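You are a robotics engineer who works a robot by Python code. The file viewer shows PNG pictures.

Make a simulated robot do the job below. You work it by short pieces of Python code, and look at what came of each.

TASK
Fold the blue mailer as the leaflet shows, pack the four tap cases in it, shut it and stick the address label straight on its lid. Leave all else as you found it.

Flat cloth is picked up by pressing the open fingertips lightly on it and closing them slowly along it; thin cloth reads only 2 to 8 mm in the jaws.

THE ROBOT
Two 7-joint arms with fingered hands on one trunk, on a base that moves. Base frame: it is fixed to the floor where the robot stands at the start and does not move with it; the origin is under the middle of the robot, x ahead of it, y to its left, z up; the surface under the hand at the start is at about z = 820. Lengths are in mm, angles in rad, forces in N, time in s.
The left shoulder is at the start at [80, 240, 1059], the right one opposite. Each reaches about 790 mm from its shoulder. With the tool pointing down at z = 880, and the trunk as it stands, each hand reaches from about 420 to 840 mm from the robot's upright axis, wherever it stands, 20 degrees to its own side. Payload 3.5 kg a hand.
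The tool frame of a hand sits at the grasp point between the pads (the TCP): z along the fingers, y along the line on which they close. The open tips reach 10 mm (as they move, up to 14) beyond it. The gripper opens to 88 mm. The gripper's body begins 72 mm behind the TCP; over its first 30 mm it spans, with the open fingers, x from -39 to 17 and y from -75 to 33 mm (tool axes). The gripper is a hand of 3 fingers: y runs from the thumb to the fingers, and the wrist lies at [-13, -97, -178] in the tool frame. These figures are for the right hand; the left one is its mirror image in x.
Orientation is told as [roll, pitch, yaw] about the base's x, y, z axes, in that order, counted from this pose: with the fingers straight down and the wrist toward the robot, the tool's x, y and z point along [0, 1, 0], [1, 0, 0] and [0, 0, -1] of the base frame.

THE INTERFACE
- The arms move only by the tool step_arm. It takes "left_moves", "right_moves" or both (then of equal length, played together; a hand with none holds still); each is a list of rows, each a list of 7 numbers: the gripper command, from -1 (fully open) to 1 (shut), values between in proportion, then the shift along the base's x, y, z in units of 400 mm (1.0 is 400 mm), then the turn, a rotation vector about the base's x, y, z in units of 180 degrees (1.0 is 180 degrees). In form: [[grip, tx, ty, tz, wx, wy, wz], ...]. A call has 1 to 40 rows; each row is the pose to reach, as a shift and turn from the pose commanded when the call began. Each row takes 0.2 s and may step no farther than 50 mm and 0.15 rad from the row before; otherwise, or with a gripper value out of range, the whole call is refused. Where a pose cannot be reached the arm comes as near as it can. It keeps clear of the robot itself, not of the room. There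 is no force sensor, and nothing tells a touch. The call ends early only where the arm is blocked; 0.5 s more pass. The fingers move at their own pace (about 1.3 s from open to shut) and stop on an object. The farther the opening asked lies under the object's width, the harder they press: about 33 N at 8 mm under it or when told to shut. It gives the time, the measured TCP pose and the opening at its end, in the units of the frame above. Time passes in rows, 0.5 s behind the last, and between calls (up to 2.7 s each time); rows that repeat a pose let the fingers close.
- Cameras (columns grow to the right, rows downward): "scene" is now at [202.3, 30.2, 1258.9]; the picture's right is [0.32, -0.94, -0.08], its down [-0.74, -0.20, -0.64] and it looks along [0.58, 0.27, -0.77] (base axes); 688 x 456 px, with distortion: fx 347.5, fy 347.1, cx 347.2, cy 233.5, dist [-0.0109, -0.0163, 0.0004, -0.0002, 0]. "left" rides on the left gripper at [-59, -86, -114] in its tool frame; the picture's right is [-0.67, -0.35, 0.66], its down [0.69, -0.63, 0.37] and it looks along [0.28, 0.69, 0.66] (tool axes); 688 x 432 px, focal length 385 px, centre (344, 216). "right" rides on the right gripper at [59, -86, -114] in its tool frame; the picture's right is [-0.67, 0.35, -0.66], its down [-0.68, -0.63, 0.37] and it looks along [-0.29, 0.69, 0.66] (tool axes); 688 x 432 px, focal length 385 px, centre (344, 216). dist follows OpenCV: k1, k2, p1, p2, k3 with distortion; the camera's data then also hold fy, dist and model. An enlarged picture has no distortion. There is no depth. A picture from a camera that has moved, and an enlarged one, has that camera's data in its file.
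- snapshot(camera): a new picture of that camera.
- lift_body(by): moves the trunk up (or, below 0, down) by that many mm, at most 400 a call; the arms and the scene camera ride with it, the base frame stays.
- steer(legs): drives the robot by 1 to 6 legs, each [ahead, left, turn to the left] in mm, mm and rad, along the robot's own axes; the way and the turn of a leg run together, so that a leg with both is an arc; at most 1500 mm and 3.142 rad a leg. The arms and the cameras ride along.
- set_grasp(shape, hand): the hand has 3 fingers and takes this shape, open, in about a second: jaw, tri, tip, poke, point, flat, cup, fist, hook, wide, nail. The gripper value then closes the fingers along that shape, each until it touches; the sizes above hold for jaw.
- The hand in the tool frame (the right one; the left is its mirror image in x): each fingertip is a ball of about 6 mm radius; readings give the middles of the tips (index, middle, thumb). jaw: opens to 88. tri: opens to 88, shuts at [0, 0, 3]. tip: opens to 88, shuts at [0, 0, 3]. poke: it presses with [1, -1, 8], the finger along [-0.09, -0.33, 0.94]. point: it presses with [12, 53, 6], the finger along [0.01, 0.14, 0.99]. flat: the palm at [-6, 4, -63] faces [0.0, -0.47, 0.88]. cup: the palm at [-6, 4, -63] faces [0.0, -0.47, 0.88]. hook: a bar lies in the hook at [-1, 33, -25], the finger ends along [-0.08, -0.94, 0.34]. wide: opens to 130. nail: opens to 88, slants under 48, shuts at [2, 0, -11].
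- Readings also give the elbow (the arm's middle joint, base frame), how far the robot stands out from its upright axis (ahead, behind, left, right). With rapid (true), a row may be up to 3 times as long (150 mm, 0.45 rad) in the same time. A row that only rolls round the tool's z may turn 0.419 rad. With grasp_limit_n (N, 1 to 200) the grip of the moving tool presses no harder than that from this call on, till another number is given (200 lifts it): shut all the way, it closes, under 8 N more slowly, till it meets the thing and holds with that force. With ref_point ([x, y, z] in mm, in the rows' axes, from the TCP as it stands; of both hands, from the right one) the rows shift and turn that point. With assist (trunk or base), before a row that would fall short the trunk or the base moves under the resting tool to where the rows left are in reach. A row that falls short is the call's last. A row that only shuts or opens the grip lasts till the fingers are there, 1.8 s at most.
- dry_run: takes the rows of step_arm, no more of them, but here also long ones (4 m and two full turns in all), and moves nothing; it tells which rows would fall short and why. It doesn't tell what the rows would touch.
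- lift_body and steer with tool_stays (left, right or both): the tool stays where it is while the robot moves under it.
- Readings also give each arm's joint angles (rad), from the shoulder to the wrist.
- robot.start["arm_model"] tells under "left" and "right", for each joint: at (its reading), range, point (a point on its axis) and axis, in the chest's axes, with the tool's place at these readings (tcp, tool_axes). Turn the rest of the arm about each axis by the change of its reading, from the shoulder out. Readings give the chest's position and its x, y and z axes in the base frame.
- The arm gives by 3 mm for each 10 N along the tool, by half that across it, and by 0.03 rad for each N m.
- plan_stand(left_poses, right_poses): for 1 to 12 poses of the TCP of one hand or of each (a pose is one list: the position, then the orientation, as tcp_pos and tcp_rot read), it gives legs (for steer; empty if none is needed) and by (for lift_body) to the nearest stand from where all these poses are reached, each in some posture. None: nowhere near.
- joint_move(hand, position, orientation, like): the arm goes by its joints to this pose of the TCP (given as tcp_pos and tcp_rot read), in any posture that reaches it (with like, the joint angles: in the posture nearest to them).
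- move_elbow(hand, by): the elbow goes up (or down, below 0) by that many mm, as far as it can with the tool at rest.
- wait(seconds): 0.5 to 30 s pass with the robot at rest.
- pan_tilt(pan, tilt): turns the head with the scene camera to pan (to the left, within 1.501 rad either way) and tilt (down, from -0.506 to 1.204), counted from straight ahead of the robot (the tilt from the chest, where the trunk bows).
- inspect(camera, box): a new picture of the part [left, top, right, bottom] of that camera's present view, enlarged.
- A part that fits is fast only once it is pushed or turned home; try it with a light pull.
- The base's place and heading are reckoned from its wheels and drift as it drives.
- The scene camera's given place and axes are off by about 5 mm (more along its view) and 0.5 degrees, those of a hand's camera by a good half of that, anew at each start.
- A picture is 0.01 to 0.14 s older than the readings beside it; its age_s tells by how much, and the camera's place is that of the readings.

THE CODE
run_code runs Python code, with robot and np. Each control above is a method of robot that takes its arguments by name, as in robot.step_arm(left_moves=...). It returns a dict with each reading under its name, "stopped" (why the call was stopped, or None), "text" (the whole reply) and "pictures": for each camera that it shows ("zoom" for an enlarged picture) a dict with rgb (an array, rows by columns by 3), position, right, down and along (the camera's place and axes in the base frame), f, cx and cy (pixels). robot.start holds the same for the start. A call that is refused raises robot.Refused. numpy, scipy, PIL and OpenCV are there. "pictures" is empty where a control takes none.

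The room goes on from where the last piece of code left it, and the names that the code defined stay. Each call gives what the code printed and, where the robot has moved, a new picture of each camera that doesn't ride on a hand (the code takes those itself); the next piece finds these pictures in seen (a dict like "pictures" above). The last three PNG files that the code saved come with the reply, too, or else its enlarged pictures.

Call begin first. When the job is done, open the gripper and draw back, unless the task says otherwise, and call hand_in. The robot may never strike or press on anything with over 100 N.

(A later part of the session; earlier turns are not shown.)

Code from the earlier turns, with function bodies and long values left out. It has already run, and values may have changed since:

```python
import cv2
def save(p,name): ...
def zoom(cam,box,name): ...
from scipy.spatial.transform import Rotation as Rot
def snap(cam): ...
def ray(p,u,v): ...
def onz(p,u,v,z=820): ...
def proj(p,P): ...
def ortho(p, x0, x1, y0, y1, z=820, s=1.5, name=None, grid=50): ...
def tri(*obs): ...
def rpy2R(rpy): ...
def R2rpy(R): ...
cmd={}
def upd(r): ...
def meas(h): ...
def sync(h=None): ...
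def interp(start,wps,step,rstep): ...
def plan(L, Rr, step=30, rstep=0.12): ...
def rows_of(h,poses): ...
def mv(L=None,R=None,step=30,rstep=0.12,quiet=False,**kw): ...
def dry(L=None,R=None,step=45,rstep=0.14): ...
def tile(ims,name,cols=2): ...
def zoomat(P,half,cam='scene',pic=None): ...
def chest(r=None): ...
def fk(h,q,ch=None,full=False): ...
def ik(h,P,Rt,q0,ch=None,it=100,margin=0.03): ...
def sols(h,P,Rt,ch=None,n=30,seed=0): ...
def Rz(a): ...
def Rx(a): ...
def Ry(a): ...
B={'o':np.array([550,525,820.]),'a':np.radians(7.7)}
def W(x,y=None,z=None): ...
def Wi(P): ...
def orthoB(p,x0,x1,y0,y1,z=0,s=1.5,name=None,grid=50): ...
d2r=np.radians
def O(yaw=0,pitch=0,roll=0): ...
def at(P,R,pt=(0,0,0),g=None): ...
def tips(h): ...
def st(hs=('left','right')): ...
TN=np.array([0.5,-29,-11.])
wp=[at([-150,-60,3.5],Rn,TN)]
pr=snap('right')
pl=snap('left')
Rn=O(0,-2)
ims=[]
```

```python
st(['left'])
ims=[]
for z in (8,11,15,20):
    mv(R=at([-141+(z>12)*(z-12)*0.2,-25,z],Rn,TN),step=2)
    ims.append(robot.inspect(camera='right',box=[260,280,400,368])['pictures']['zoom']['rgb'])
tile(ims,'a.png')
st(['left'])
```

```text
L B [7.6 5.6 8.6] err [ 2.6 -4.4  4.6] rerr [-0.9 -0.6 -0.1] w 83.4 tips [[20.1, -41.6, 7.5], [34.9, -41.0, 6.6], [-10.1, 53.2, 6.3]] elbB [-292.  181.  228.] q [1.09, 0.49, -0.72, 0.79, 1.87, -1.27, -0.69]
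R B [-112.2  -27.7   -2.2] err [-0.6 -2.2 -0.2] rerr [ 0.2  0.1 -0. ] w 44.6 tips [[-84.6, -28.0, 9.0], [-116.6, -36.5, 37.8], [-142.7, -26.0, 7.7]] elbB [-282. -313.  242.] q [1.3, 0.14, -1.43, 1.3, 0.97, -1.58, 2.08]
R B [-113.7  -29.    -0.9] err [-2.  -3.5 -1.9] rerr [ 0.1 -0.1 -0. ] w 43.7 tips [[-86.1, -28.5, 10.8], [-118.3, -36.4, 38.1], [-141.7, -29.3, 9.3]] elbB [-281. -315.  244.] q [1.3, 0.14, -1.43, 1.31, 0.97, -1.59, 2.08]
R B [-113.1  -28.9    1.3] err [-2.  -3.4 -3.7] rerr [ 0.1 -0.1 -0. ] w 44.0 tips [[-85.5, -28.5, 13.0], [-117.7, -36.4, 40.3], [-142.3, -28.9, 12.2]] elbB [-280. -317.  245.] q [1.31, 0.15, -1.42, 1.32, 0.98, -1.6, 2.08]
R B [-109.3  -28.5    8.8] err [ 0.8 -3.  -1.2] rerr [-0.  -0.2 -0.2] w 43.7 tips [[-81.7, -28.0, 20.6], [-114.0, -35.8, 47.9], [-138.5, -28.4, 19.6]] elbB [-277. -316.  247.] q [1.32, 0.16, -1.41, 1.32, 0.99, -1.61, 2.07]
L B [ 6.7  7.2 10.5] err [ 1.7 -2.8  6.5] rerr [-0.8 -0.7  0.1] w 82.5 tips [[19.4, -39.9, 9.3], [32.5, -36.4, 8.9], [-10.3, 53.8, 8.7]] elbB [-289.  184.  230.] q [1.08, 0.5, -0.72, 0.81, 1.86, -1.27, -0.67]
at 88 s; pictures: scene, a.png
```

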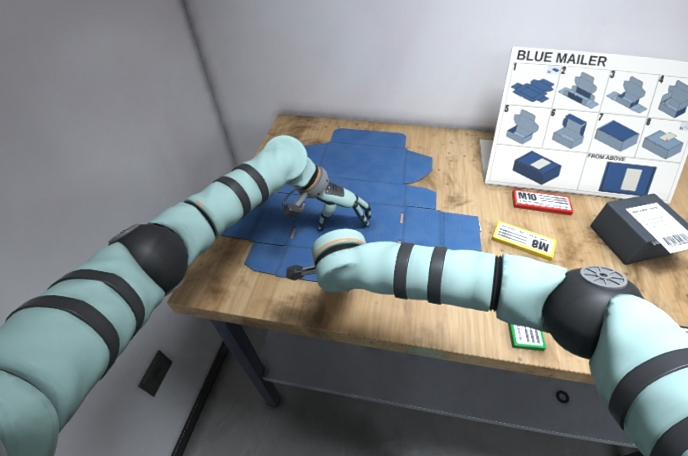

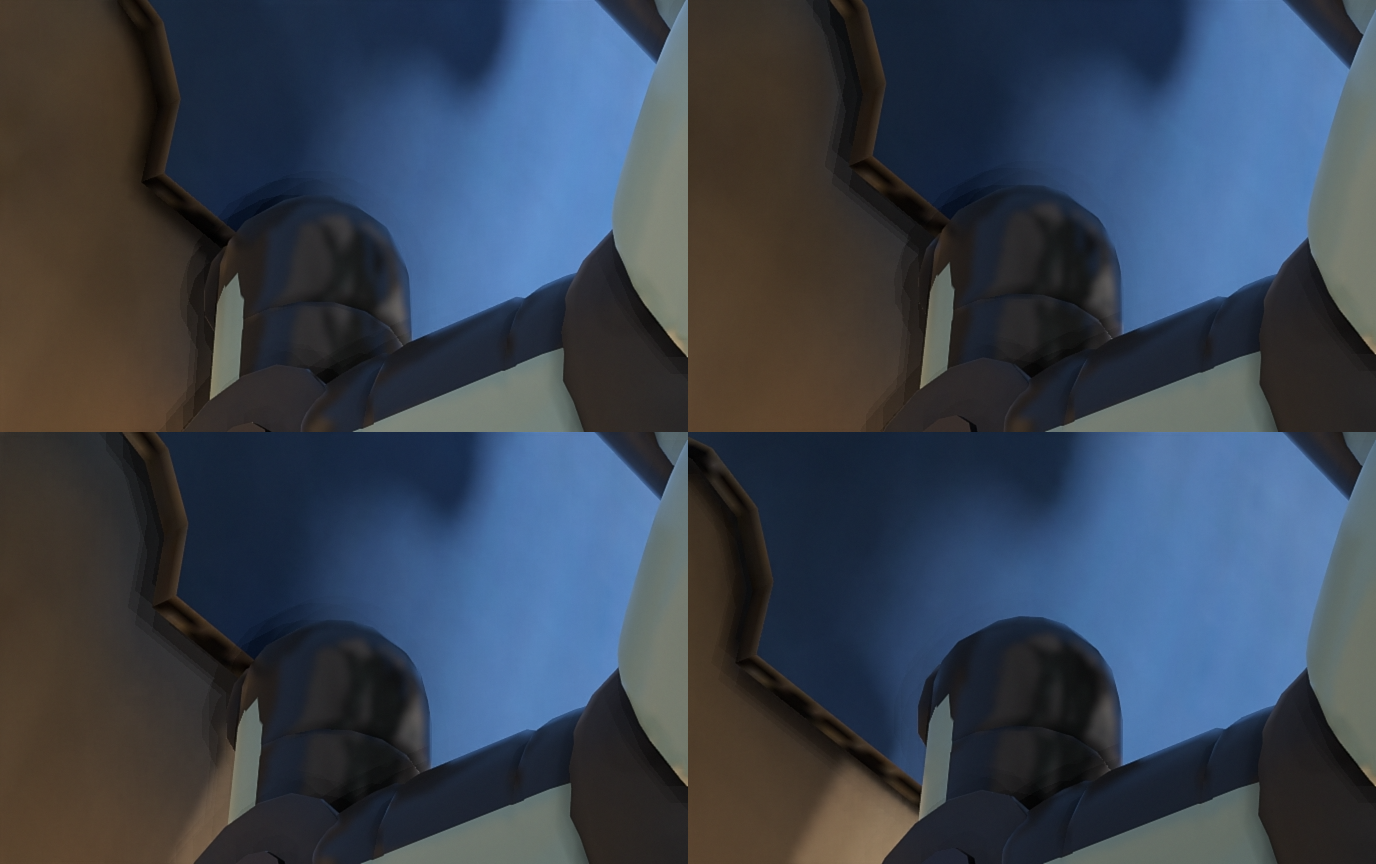

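```python
mv(R=[at([-150,-25,60],Rn,TN),at([-150,-260,160],O(30))],quiet=True)
mv(L=at([5,10,7],O(-70)),step=4)
mv(L=at([-45,10,7],O(-70)),step=6)
def ov(name='a.png',x0=-300,x1=420,y0=-340,y1=340,z=2,s=1.4,grid=50):
    p=snap('scene'); c=proj(p,W(np.array([[x0,y0,z],[x0,y1,z],[x1,y0,z],[x1,y1,z]])))
    lo=np.maximum(c.min(0),0); hi=np.minimum(c.max(0),[687,455])
    zz=robot.inspect(camera='scene',box=[int(lo[0]),int(lo[1]),int(hi[0]),int(hi[1])])['pictures']['zoom']
    orthoB(zz,x0,x1,y0,y1,z,s,name,grid); return zz
ov();
```

```text
L B [ 7.2  6.5 10.4] err [ 2.2 -3.5  3.4] rerr [-0.6 -0.4 -0.2] w 82.5 tips [[19.7, -40.7, 9.0], [32.9, -37.4, 7.2], [-9.7, 53.1, 8.8]] elbB [-294.  183.  232.] q [1.09, 0.49, -0.72, 0.8, 1.87, -1.27, -0.67]
L B [-43.3   6.1  11. ] err [ 1.7 -3.9  4. ] rerr [-0.4 -0.5  0.1] w 82.5 tips [[-30.6, -41.0, 9.4], [-16.1, -36.9, 7.3], [-60.4, 52.6, 9.6]] elbB [-325.  235.  212.] q [0.94, 0.64, -0.76, 1.21, 1.78, -1.23, -0.44]
at 94 s; pictures: scene, a.png
```

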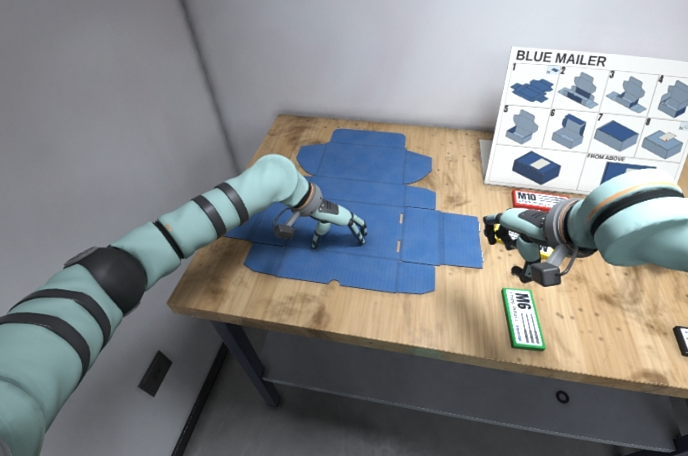

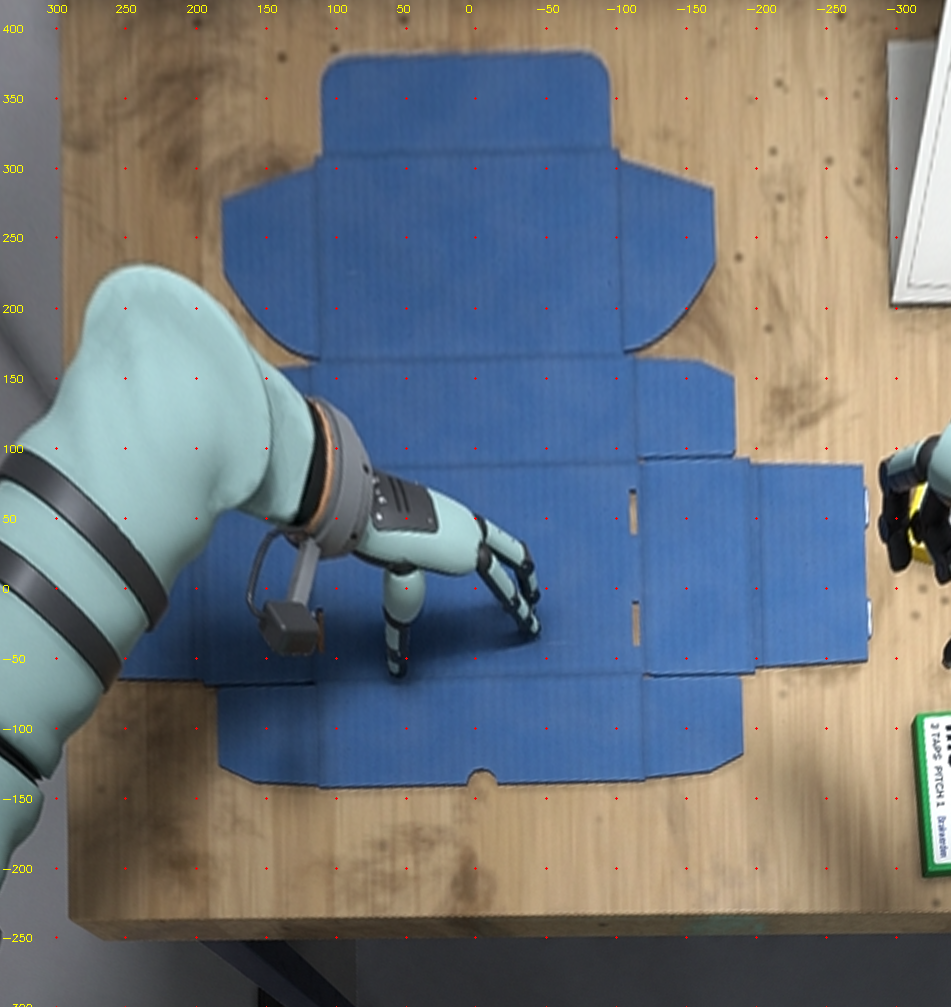

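```python
T={'o':B['o'].copy(),'a':B['a']}
mv(L=at([-45,10,100],O(-70)),quiet=True)
mv(L=at([-60,220,120],O(0)),R=at([-60,-240,140],O(0)),quiet=True)
upd(robot.set_grasp(shape='nail',hand='left')); cmd['left'][2]=-1
r=upd(robot.steer(legs=[[60,0,0]])); print(r['robot x, y, heading'],r['stopped']); sync()
B['o']=W(12,-3,0); B['a']+=d2r(1.25)
IN=np.array([0.7,26.5,-10.5])
dry(L=at([90,235,8],O(0,4),IN*[-1,1,1],0),R=at([90,-235,8],O(0,4),IN,0))
ov();
```

```text
[17.8, 322.6, 0.137] None
every row is in reach
left fingertips at the last pose, as now bent (base frame): [[630.0, 777.0, 816.0], [581.0, 777.0, 861.0], [534.0, 762.0, 823.0]]
right fingertips at the last pose, as now bent (base frame): [[687.0, 308.0, 831.0], [660.0, 296.0, 861.0], [631.0, 299.0, 836.0]]
at 104 s; pictures: scene, a.png
```

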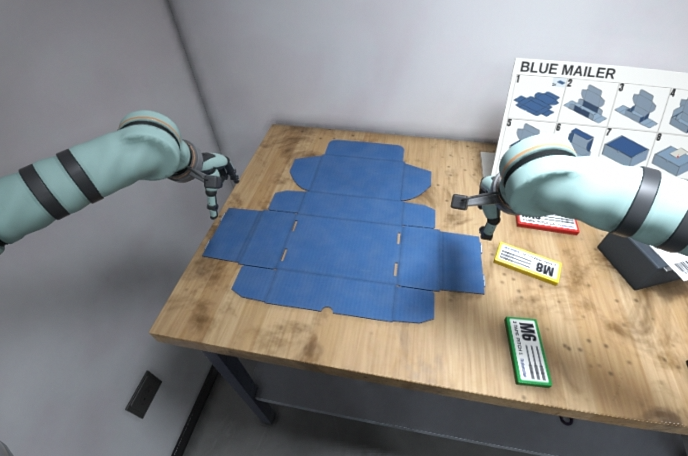

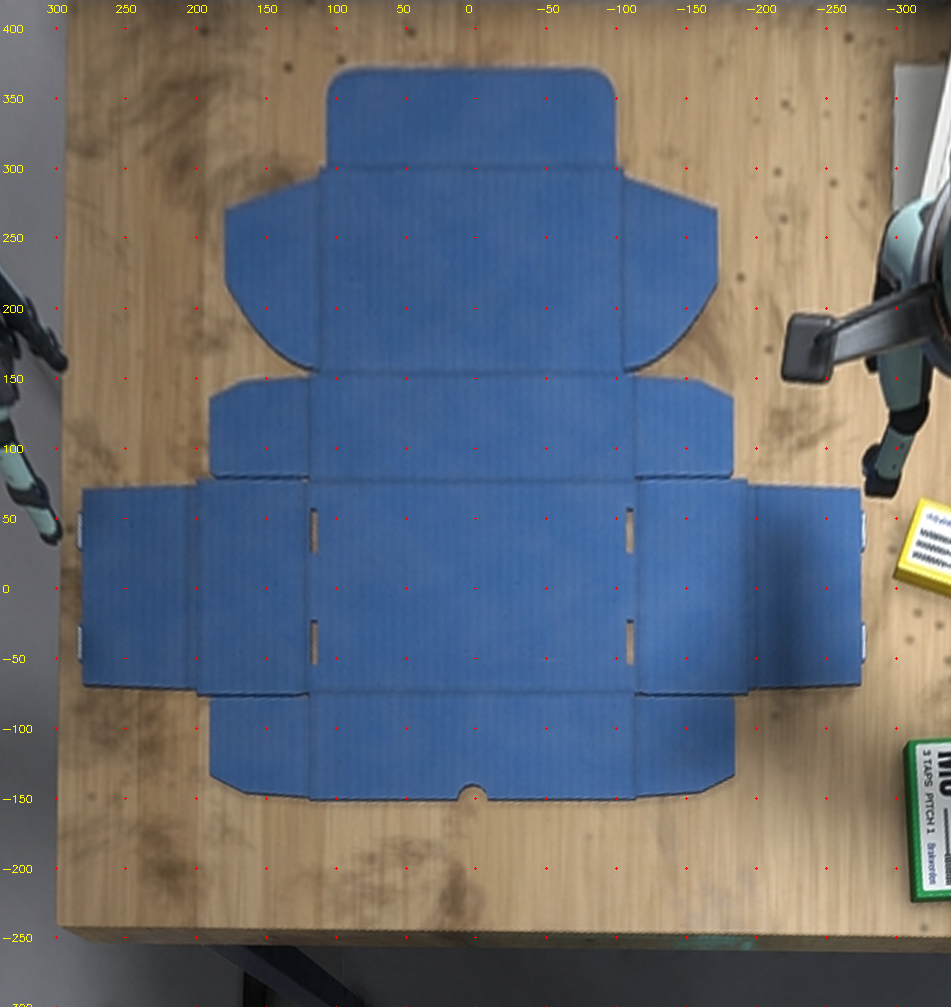

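```python
B['o']=W(2,3,0)
INL=IN*[-1,1,1]; Rp=O(0,5)
mv(L=at([92,235,50],Rp,INL,0),R=at([92,-235,50],Rp,IN,0),quiet=True)
mv(L=at([92,235,12],Rp,INL,0),R=at([92,-235,12],Rp,IN,0),step=15)
mv(L=at([92,235,5.5],Rp,INL,0),R=at([92,-235,4],Rp,IN,0),step=4)
mv(L=at([40,235,5.5],Rp,INL,0),R=at([40,-235,4],Rp,IN,0),step=6)
ov();
```

```text
L B [ 62.5 238.1   2.2] err [-2.1  2.4 -1.6] rerr [ 0.1 -0.1  0. ] w 44.4 tips [[91.2, 236.8, 10.9], [62.3, 246.4, 42.2], [34.8, 238.3, 14.8]] elbB [-298.  304.  243.] q [0.9, 0.9, -0.79, 1.11, 1.27, -1.04, 0.67]
R B [  64.3 -234.4    4.1] err [-0.3  1.3  0.3] rerr [-0.2 -0.5 -0.2] w 43.7 tips [[93.1, -233.9, 12.6], [64.2, -241.6, 43.5], [36.6, -234.2, 18.2]] elbB [-237. -424.  268.] q [1.25, 0.52, -1.26, 1.08, 1.15, -1.13, 1.29]
L B [ 62.4 236.7  -2.3] err [-2.3  1.   0.4] rerr [ 0.1 -0.1  0. ] w 44.4 tips [[91.1, 235.4, 6.4], [62.2, 245.0, 37.7], [34.7, 236.9, 10.3]] elbB [-299.  308.  242.] q [0.9, 0.89, -0.8, 1.1, 1.26, -1.03, 0.67]
R B [  64.4 -236.5   -2.9] err [-0.3 -0.8  1.3] rerr [-0.2 -0.5 -0.2] w 43.7 tips [[93.2, -236.1, 5.6], [64.3, -243.8, 36.5], [36.6, -236.4, 11.2]] elbB [-238. -422.  259.] q [1.25, 0.52, -1.26, 1.06, 1.14, -1.12, 1.28]
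L B [ 11.1 235.9  -2.2] err [-1.5  0.2  0.5] rerr [ 0.1 -0.1  0. ] w 44.5 tips [[39.8, 234.6, 6.5], [10.9, 244.1, 37.8], [-16.6, 236.0, 10.4]] elbB [-337.  343.  245.] q [0.75, 1.03, -0.78, 1.41, 1.2, -1.06, 0.86]
R B [  12.5 -235.4   -3.4] err [-0.2  0.3  0.8] rerr [-0.2 -0.5 -0.2] w 44.3 tips [[41.3, -235.0, 5.1], [12.4, -242.7, 36.0], [-15.3, -235.3, 10.7]] elbB [-252. -460.  262.] q [1.2, 0.64, -1.31, 1.39, 1.08, -1.24, 1.52]
at 113 s; pictures: scene, a.png
```

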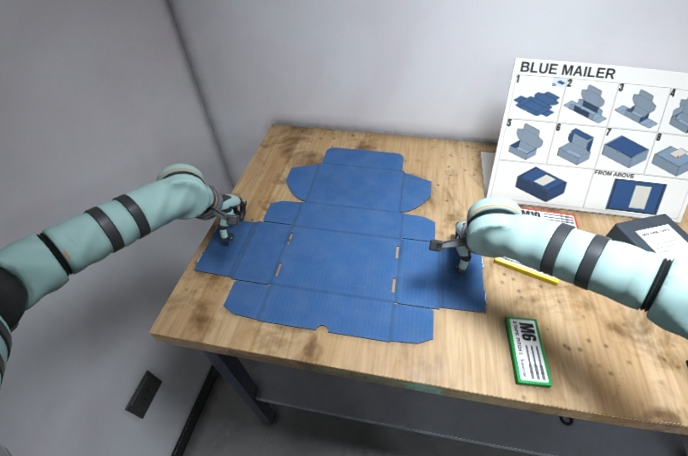

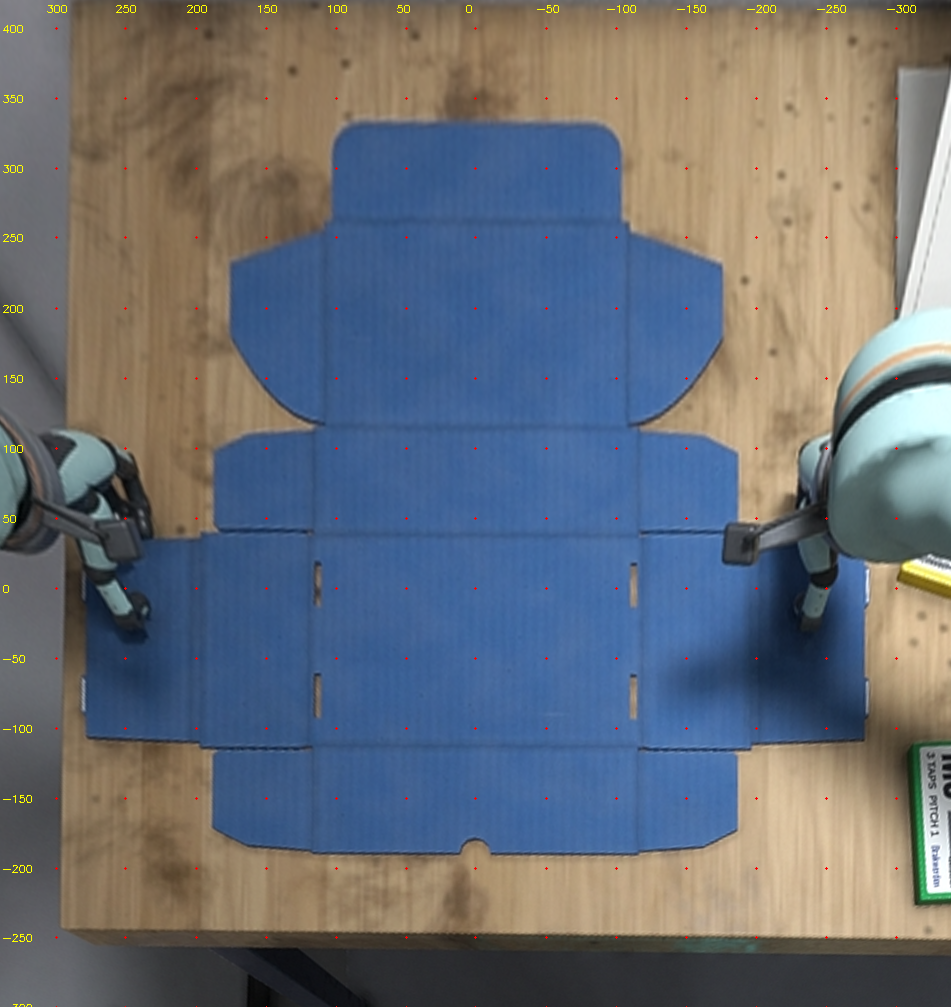

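```python
mv(L=at([-48,235,5.5],Rp,INL,0),R=at([-49,-235,4],Rp,IN,0),step=8)
mv(L=[at([-42,235,8],Rp,INL,0),at([-42,235,120],Rp,INL,0)],R=[at([-42,-235,8],Rp,IN,0),at([-42,-235,120],Rp,IN,0)],quiet=True)
r=upd(robot.steer(legs=[[-120,0,0]])); print(r['robot x, y, heading'],r['stopped']); sync()
B['o']=W(-125,0,0)
ov(x0=-200);
```

```text
L B [-76.8 236.8  -1.9] err [-1.5  1.1  0.8] rerr [ 0.1 -0.1  0. ] w 43.8 tips [[-48.0, 235.9, 5.7], [-77.1, 245.0, 38.1], [-104.6, 237.0, 10.7]] elbB [-403.  389.  263.] q [0.52, 1.23, -0.73, 1.8, 1.09, -1.07, 1.1]
R B [ -76.3 -235.5   -3.8] err [-0.   0.2  0.4] rerr [-0.2 -0.5 -0.2] w 43.7 tips [[-47.6, -235.1, 4.7], [-76.5, -242.8, 35.6], [-104.1, -235.4, 10.3]] elbB [-275. -504.  255.] q [1.11, 0.78, -1.34, 1.8, 1.0, -1.44, 1.83]
[-100.1, 307.9, 0.138] None
at 120 s; pictures: scene, a.png
```

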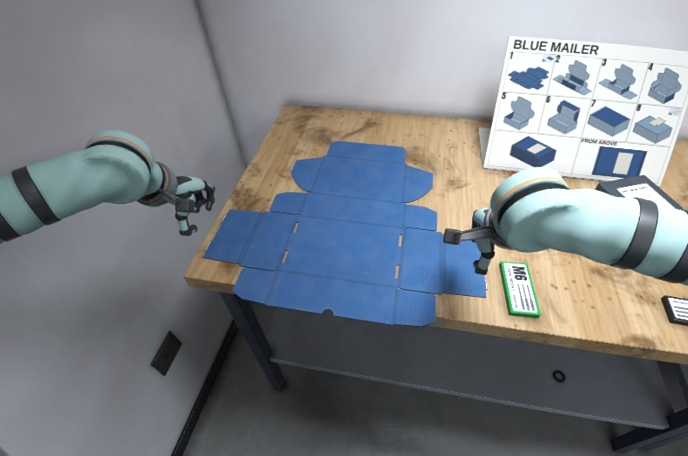

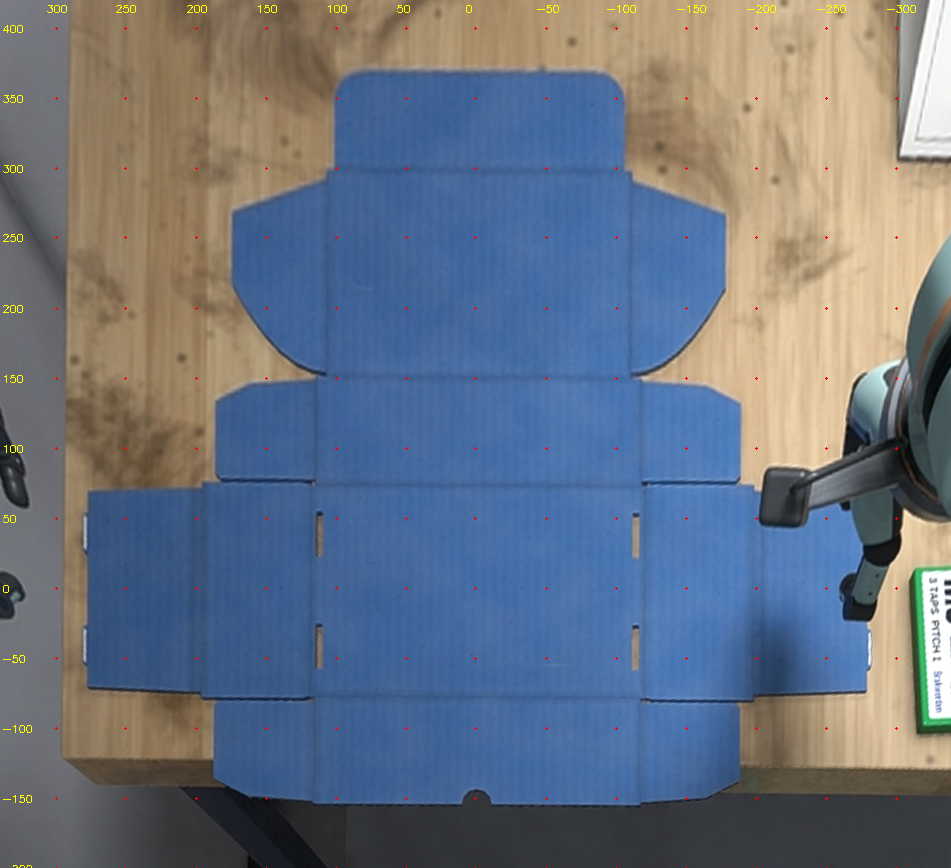

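```python
B['o']=W(-2,-1,0); B['a']+=d2r(-0.3)
upd(robot.set_grasp(shape='jaw',hand='left')); cmd['left'][2]=-1
Rf=O(15,-30)
mv(L=at([25,50,60],O(-65)),R=at([-185,-45,70],Rf,TN,0))
mv(L=[at([25,50,14],O(-65)),at([25,50,5],O(-65))],R=[at([-180,-45,20],Rf,TN,0),at([-175,-45,-16],Rf,TN,0)],step=12)
mv(R=at([-146,-45,-16],Rf,TN,0),step=8)
pr=snap('right'); save(pr,'a.png')
```

```text
L B [26.5 47.4 58.2] err [ 1.5 -2.6 -1.8] rerr [ 0.1  0.2 -0.1] w 81.8 tips [[43.4, -0.1, 56.5], [55.6, 5.0, 54.2], [5.7, 92.7, 57.4]] elbB [-263.  270.  240.] q [0.99, 0.76, -0.75, 1.26, 1.84, -1.27, -0.32]
R B [-152.6  -38.8   75.2] err [ 2.7 -1.2  0.2] rerr [ 0.  0. -0.] w 43.6 tips [[-134.4, -33.4, 98.5], [-172.2, -51.7, 107.6], [-182.4, -46.7, 71.1]] elbB [-244. -370.  212.] q [1.15, 0.32, -1.53, 2.0, 0.49, -2.0, 2.31]
L B [27.1 48.8 10.3] err [ 2.1 -1.2  5.3] rerr [-1.  -0.8  0. ] w 81.7 tips [[44.1, 1.3, 9.7], [55.9, 8.2, 8.3], [5.4, 95.3, 8.3]] elbB [-270.  255.  215.] q [0.93, 0.68, -0.74, 1.15, 1.8, -1.18, -0.47]
R B [-142.9  -39.3  -11.9] err [ 2.4 -1.7 -0.9] rerr [ 0.  0. -0.] w 43.6 tips [[-124.8, -33.9, 11.4], [-162.6, -52.2, 20.5], [-172.8, -47.2, -16.0]] elbB [-256. -358.  200.] q [1.13, 0.27, -1.72, 1.75, 0.3, -1.78, 2.41]
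R B [-112.9  -38.9  -13.3] err [ 3.4 -1.3 -2.3] rerr [ 0.  0. -0.] w 43.6 tips [[-94.8, -33.5, 10.0], [-132.6, -51.8, 19.1], [-142.8, -46.8, -17.4]] elbB [-245. -355.  213.] q [1.18, 0.27, -1.73, 1.68, 0.3, -1.67, 2.41]
at 129 s; pictures: scene, a.png
```

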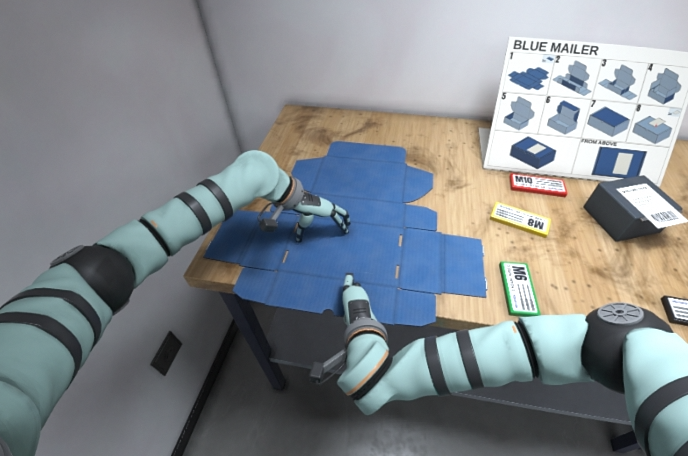

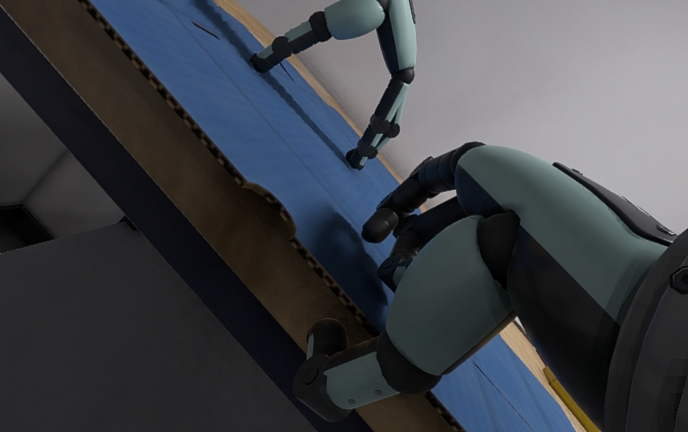

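```python
def fw(th,r=66,off=8,y=-45):
    t=d2r(th); return [-76-r*np.cos(t)-off*np.sin(t)-2.5,y,1+r*np.sin(t)-off*np.cos(t)]
mv(R=[at(fw(t),Rf,TN,0) for t in (0,5,10,16,22,30,38,45)],step=10); st(['left'])
pr=snap('right'); save(pr,'a.png')
```

```text
R B [-100.2  -39.1   46. ] err [ 0.9 -1.6 -1. ] rerr [ 0.1 -0.1 -0.1] w 43.6 tips [[-82.1, -33.8, 69.3], [-120.0, -52.1, 78.3], [-131.4, -45.9, 41.8]] elbB [-231. -371.  241.] q [1.26, 0.34, -1.63, 1.8, 0.41, -1.71, 2.32]
L B [27.4 47.3 11.6] err [ 2.4 -2.7  6.6] rerr [-0.4 -0.6  0.1] w 85.3 tips [[44.4, -0.2, 10.5], [57.0, 5.5, 8.7], [6.1, 93.3, 10.0]] elbB [-269.  253.  220.] q [0.94, 0.68, -0.74, 1.14, 1.8, -1.19, -0.46]
at 133 s; pictures: scene, a.png
```

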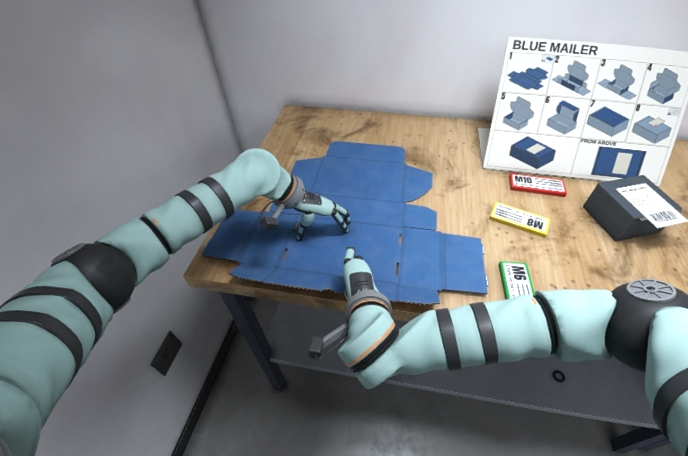

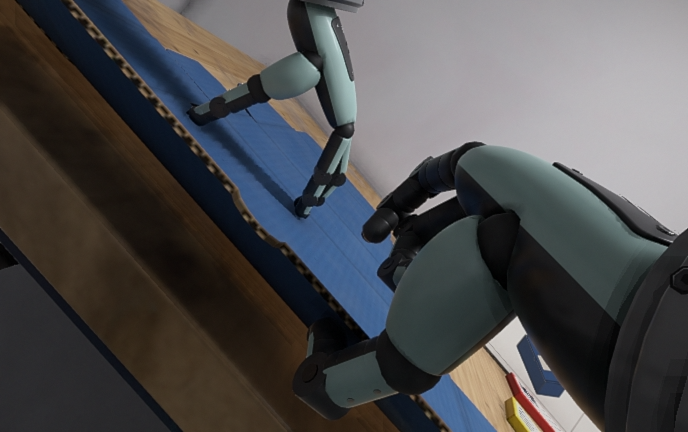

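```python
mv(R=[at(fw(t),Rf,TN,0) for t in (52,60,68,75,82,90)],step=10); st(['left'])
pa=snap('right'); sa=zoom('scene',[205,180,495,372],'b.png')
mv(R=[at(fw(t),Rf,TN,0) for t in (80,70,60,50,40,30,20)]+[at([-175,-45,30],Rf,TN,0)],step=12); st(['left'])
pr=snap('right'); sb=zoom('scene',[205,180,495,372],'b.png'); tile([pa['rgb'],pr['rgb'],sa['rgb'],sb['rgb']],'a.png')
```

```text
R B [-54.7 -39.4  71.7] err [ 2.1 -1.9 -0.3] rerr [-0.   0.  -0.2] w 44.1 tips [[-36.5, -34.1, 95.0], [-74.4, -52.3, 104.1], [-84.5, -46.7, 67.3]] elbB [-218. -366.  271.] q [1.35, 0.37, -1.59, 1.73, 0.46, -1.57, 2.25]
L B [27.5 48.4  9.9] err [ 2.5 -1.6  4.9] rerr [-0.7 -0.8  0.1] w 84.3 tips [[44.5, 0.9, 9.1], [56.8, 5.7, 7.5], [5.7, 93.5, 7.6]] elbB [-269.  254.  216.] q [0.94, 0.69, -0.74, 1.15, 1.79, -1.19, -0.46]
R B [-141.8  -38.    33.8] err [ 3.5 -0.5 -1.2] rerr [ 0.   0.  -0.2] w 43.7 tips [[-123.7, -32.7, 57.1], [-161.7, -50.9, 66.2], [-170.6, -45.8, 29.7]] elbB [-246. -368.  212.] q [1.16, 0.31, -1.63, 1.88, 0.4, -1.87, 2.36]
L B [28.4 46.1  9.7] err [ 3.4 -3.9  4.7] rerr [-0.9 -0.8  0.1] w 84.9 tips [[45.5, -1.4, 9.1], [57.3, 4.8, 7.0], [6.7, 91.2, 7.3]] elbB [-270.  257.  218.] q [0.93, 0.68, -0.74, 1.15, 1.8, -1.18, -0.47]
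at 137 s; pictures: scene, b.png, a.png
```

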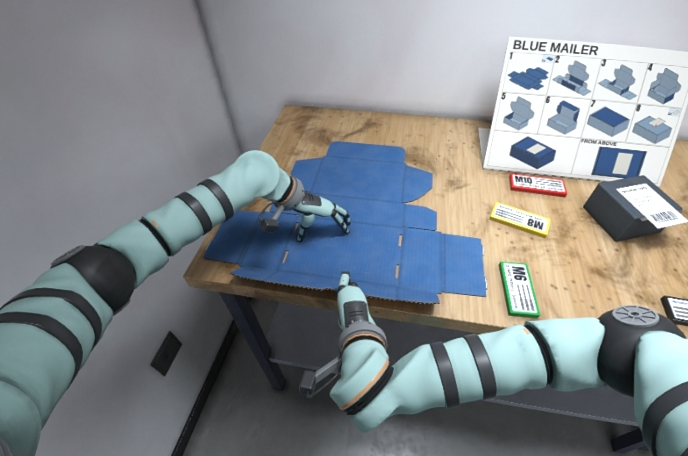

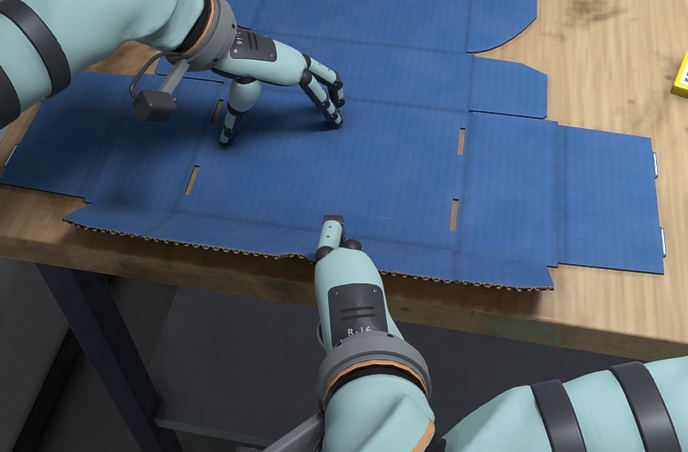

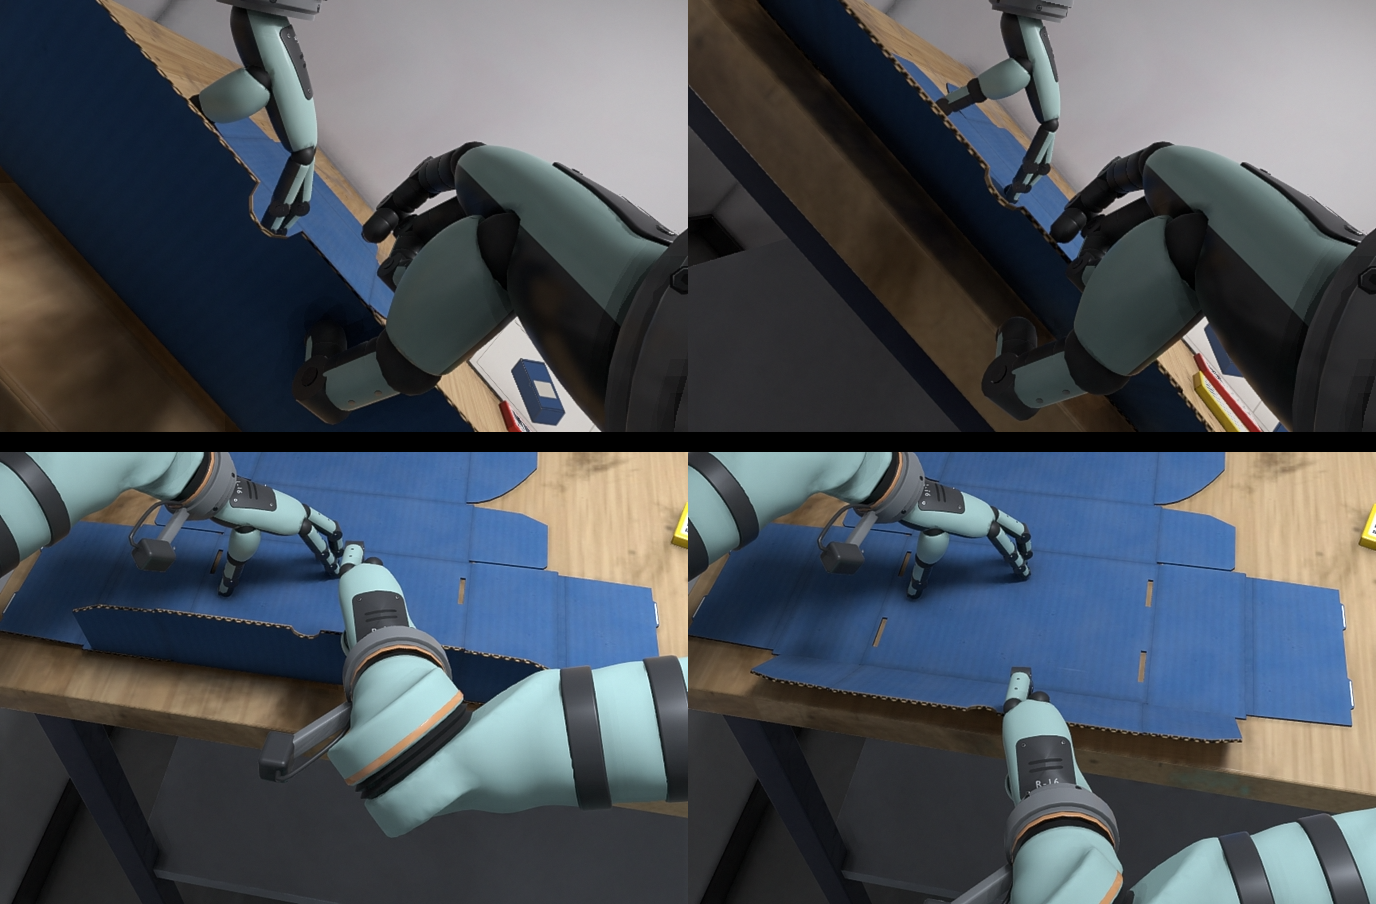

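```python
def hinge(p,ax,deg):
    R=Rot.from_rotvec(np.array(ax,float)*d2r(deg)).as_matrix(); M=np.eye(4); M[:3,:3]=R; M[:3,3]=np.array(p,float)-R@np.array(p,float); return M
def panels(a):
    g=lambda k:a.get(k,0); P={}; I=np.eye(4)
    P['floor']=(I,[(-76,-119),(76,-119),(76,119),(-76,119)])
    F=hinge((-76,0,1),(0,1,0),g('f')); K=hinge((76,0,1),(0,-1,0),g('b'))
    P['f']=(F,[(-76,-116.5),(-76,116.5),(-153,116.5),(-153,-116.5)])
    P['b']=(K,[(76,-116.5),(76,116.5),(153,116.5),(153,-116.5)])
    Ld=K@hinge((153,0,1),(0,-1,0),g('lid')); P['lid']=(Ld,[(153,-108.5),(153,108.5),(300,108.5),(300,-108.5)])
    P['tuck']=(Ld@hinge((300,0,1),(0,-1,0),g('tuck')),[(300,-103.5),(300,103.5),(352,103.5),(366,97),(371,84),(371,-84),(366,-97),(352,-103.5)])
    for s,n in((1,'L'),(-1,'R')):
        P['fe'+n]=(F@hinge((0,s*116.5,1),(s,0,0),g('fe'+n)),[(-79,s*116.5),(-79,s*187.5),(-135,s*187.5),(-148,s*163),(-150.5,s*116.5)])
        P['be'+n]=(K@hinge((0,s*116.5,1),(s,0,0),g('be'+n)),[(79,s*116.5),(79,s*187.5),(135,s*187.5),(148,s*163),(150.5,s*116.5)])
        So=hinge((0,s*119,1),(s,0,0),g('s'+n)); P['s'+n]=(So,[(-77,s*119),(-77,s*197),(77,s*197),(77,s*119)])
        St=So@hinge((0,s*197,1),(s,0,0),g('i'+n)/2); P['t'+n]=(St,[(-73,s*197),(-73,s*203.5),(73,s*203.5),(73,s*197)])
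        P['i'+n]=(St@hinge((0,s*203.5,1),(s,0,0),g('i'+n)/2),[(-73,s*203.5),(-70.5,s*278.5),(70.5,s*278.5),(73,s*203.5)])
        P['w'+n]=(Ld@hinge((0,s*108.5,1),(s,0,0),g('w'+n)),[(155,s*108.5),(160,s*125),(172,s*142),(192,s*161),(216,s*176),(270,s*176),(293,s*108.5)])
    return P
def ppt(a,name,xy,z=1):
    M=panels(a)[name][0]; xy=np.atleast_2d(np.array(xy,float))
    r=(M@np.c_[xy,np.full(len(xy),z),np.ones(len(xy))].T).T[:,:3]
    return r[0] if len(r)==1 else r
def draw(p,a,names=None,col=(255,255,0),im=None):
    im=np.ascontiguousarray(np.array(p['rgb'] if im is None else im).astype(np.uint8))
    for k,(M,pl_) in panels(a).items():
        if names and k not in names: continue
        X=W(ppt(a,k,pl_)); 
        for i in range(len(X)):
            seg=X[i]+np.linspace(0,1,12)[:,None]*(X[(i+1)%len(X)]-X[i])
            ok=(seg-p['position'])@p['along']>15
            uv=proj(p,seg[ok]) if ok.sum()>1 else None
            if uv is not None and np.abs(uv).max()<3000: cv2.polylines(im,[(uv*16).astype(np.int32)],False,col,1,cv2.LINE_AA,4)
    return im
from scipy.optimize import least_squares
def fit(a,keys,obs,pose=False):
    # obs: (pic,panel,xy,uv)
    o0=B['o'].copy();a0=B['a']
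    def f(v):
        aa=dict(a); aa.update(dict(zip(keys,v)))
        if pose: B['o']=o0+Rz(a0)@[v[-3],v[-2],0]; B['a']=a0+d2r(v[-1])
        return np.concatenate([proj(p,W(ppt(aa,n,xy)))[0]-uv for p,n,xy,uv in obs])
    s=least_squares(f,[a.get(k,0) for k in keys]+([0,0,0] if pose else [])); f(s.x)
    a.update(dict(zip(keys,s.x.round(1).tolist()))); print(keys,s.x,'res',s.fun); return a
mv(R=[at(fw(t),Rf,TN,0) for t in (40,52,60,68,75,82,90)],step=12)
mv(R=at([-170,-45,72],Rf,TN,0),step=12)
sb=zoom('scene',[205,180,495,372],'b.png'); pr=snap('right')
A={'f':60}
tile([draw(sb,A),draw(pr,A)],'a.png')
```

```text
R B [-54.9 -39.1  71.9] err [ 1.9 -1.5 -0.1] rerr [ 0.   0.  -0.2] w 44.3 tips [[-36.7, -33.8, 95.2], [-74.7, -51.9, 104.3], [-85.9, -46.2, 66.8]] elbB [-217. -371.  270.] q [1.36, 0.37, -1.6, 1.72, 0.46, -1.57, 2.26]
R B [-138.6  -37.9   75.5] err [ 1.7 -0.4 -1.5] rerr [ 0.   0.  -0.2] w 43.3 tips [[-120.4, -32.6, 98.8], [-158.4, -50.8, 107.9], [-168.8, -45.1, 71.7]] elbB [-232. -371.  230.] q [1.22, 0.34, -1.56, 1.97, 0.51, -1.94, 2.34]
at 142 s; pictures: scene, b.png, a.png
```

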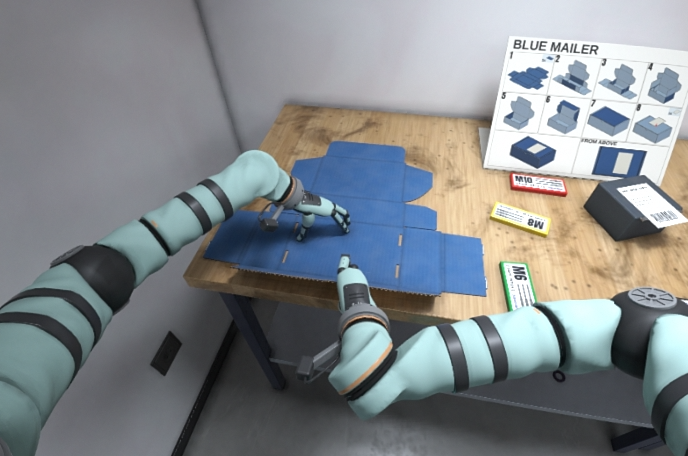

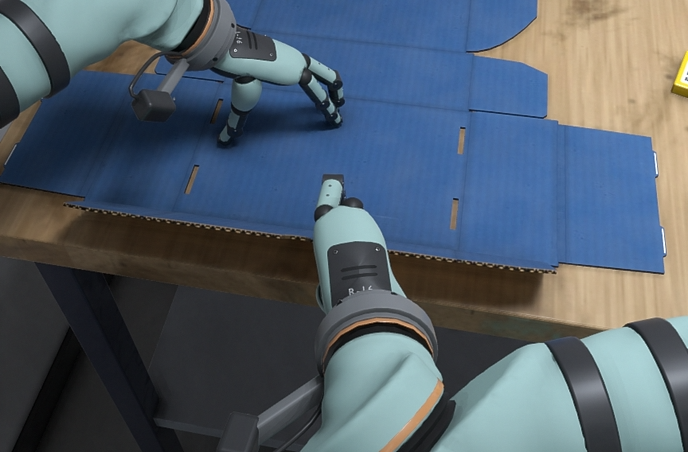

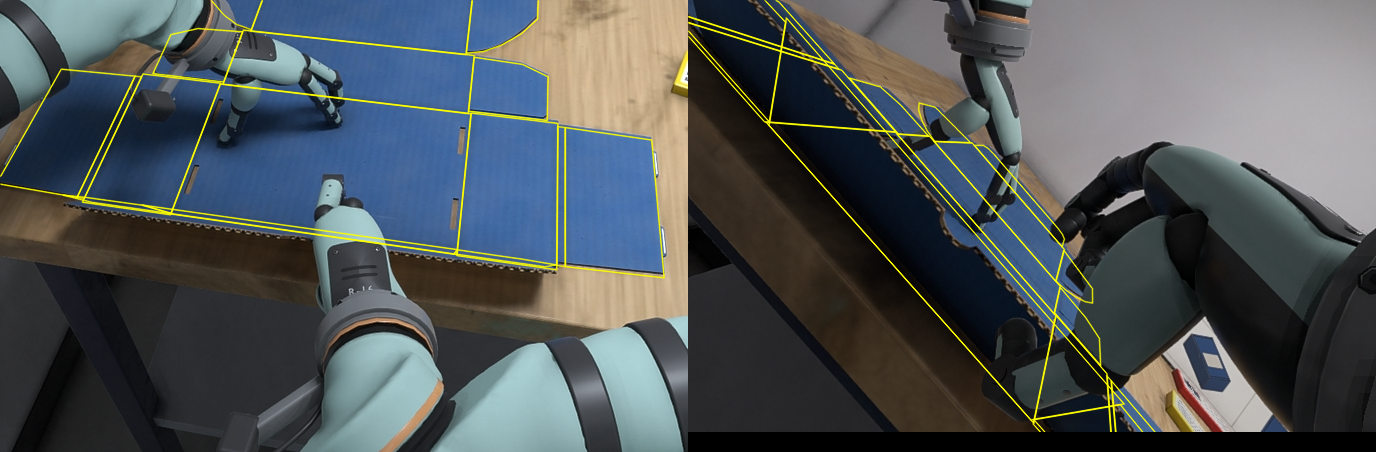

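```python
mv(R=[at(fw(t,r=64),Rf,TN,0) for t in (55,65,75,85,95,105,113,121,130)],step=12); st(['left'])
sa=zoom('scene',[205,180,495,372],'b.png'); pa=snap('right')
robot.wait(seconds=1)
mv(R=[at(fw(t),Rf,TN,0) for t in (120,110,100,90)]+[at([-170,-45,75],Rf,TN,0)],step=12)
sb=zoom('scene',[205,180,495,372],'b.png'); pr=snap('right')
tile([draw(sa,{'f':130},['f','feL','feR']),draw(pa,{'f':130},['f']),draw(sb,{'f':85},['f','feL','feR']),draw(pr,{'f':85},['f'])],'a.png')
```

```text
R B [-12.7 -37.8  60.3] err [ 1.1 -0.2  0.2] rerr [ 0.   0.2 -0.3] w 43.6 tips [[5.6, -32.5, 83.5], [-32.5, -50.6, 92.7], [-42.5, -45.1, 55.7]] elbB [-214. -356.  284.] q [1.4, 0.34, -1.64, 1.54, 0.41, -1.37, 2.22]
L B [28.2 46.3  9.7] err [ 3.2 -3.7  4.7] rerr [-1.1 -1.   0.2] w 84.4 tips [[45.3, -1.1, 9.3], [57.2, 5.1, 7.3], [7.0, 91.0, 7.7]] elbB [-268.  252.  216.] q [0.93, 0.68, -0.74, 1.15, 1.8, -1.18, -0.47]
R B [-136.6  -39.    78.3] err [ 3.7 -1.5 -1.7] rerr [ 0.1  0.1 -0.1] w 43.8 tips [[-118.5, -33.7, 101.6], [-156.5, -51.9, 110.7], [-165.9, -47.3, 74.7]] elbB [-231. -370.  238.] q [1.25, 0.34, -1.58, 1.97, 0.53, -1.94, 2.37]
at 149 s; pictures: scene, b.png, a.png
```

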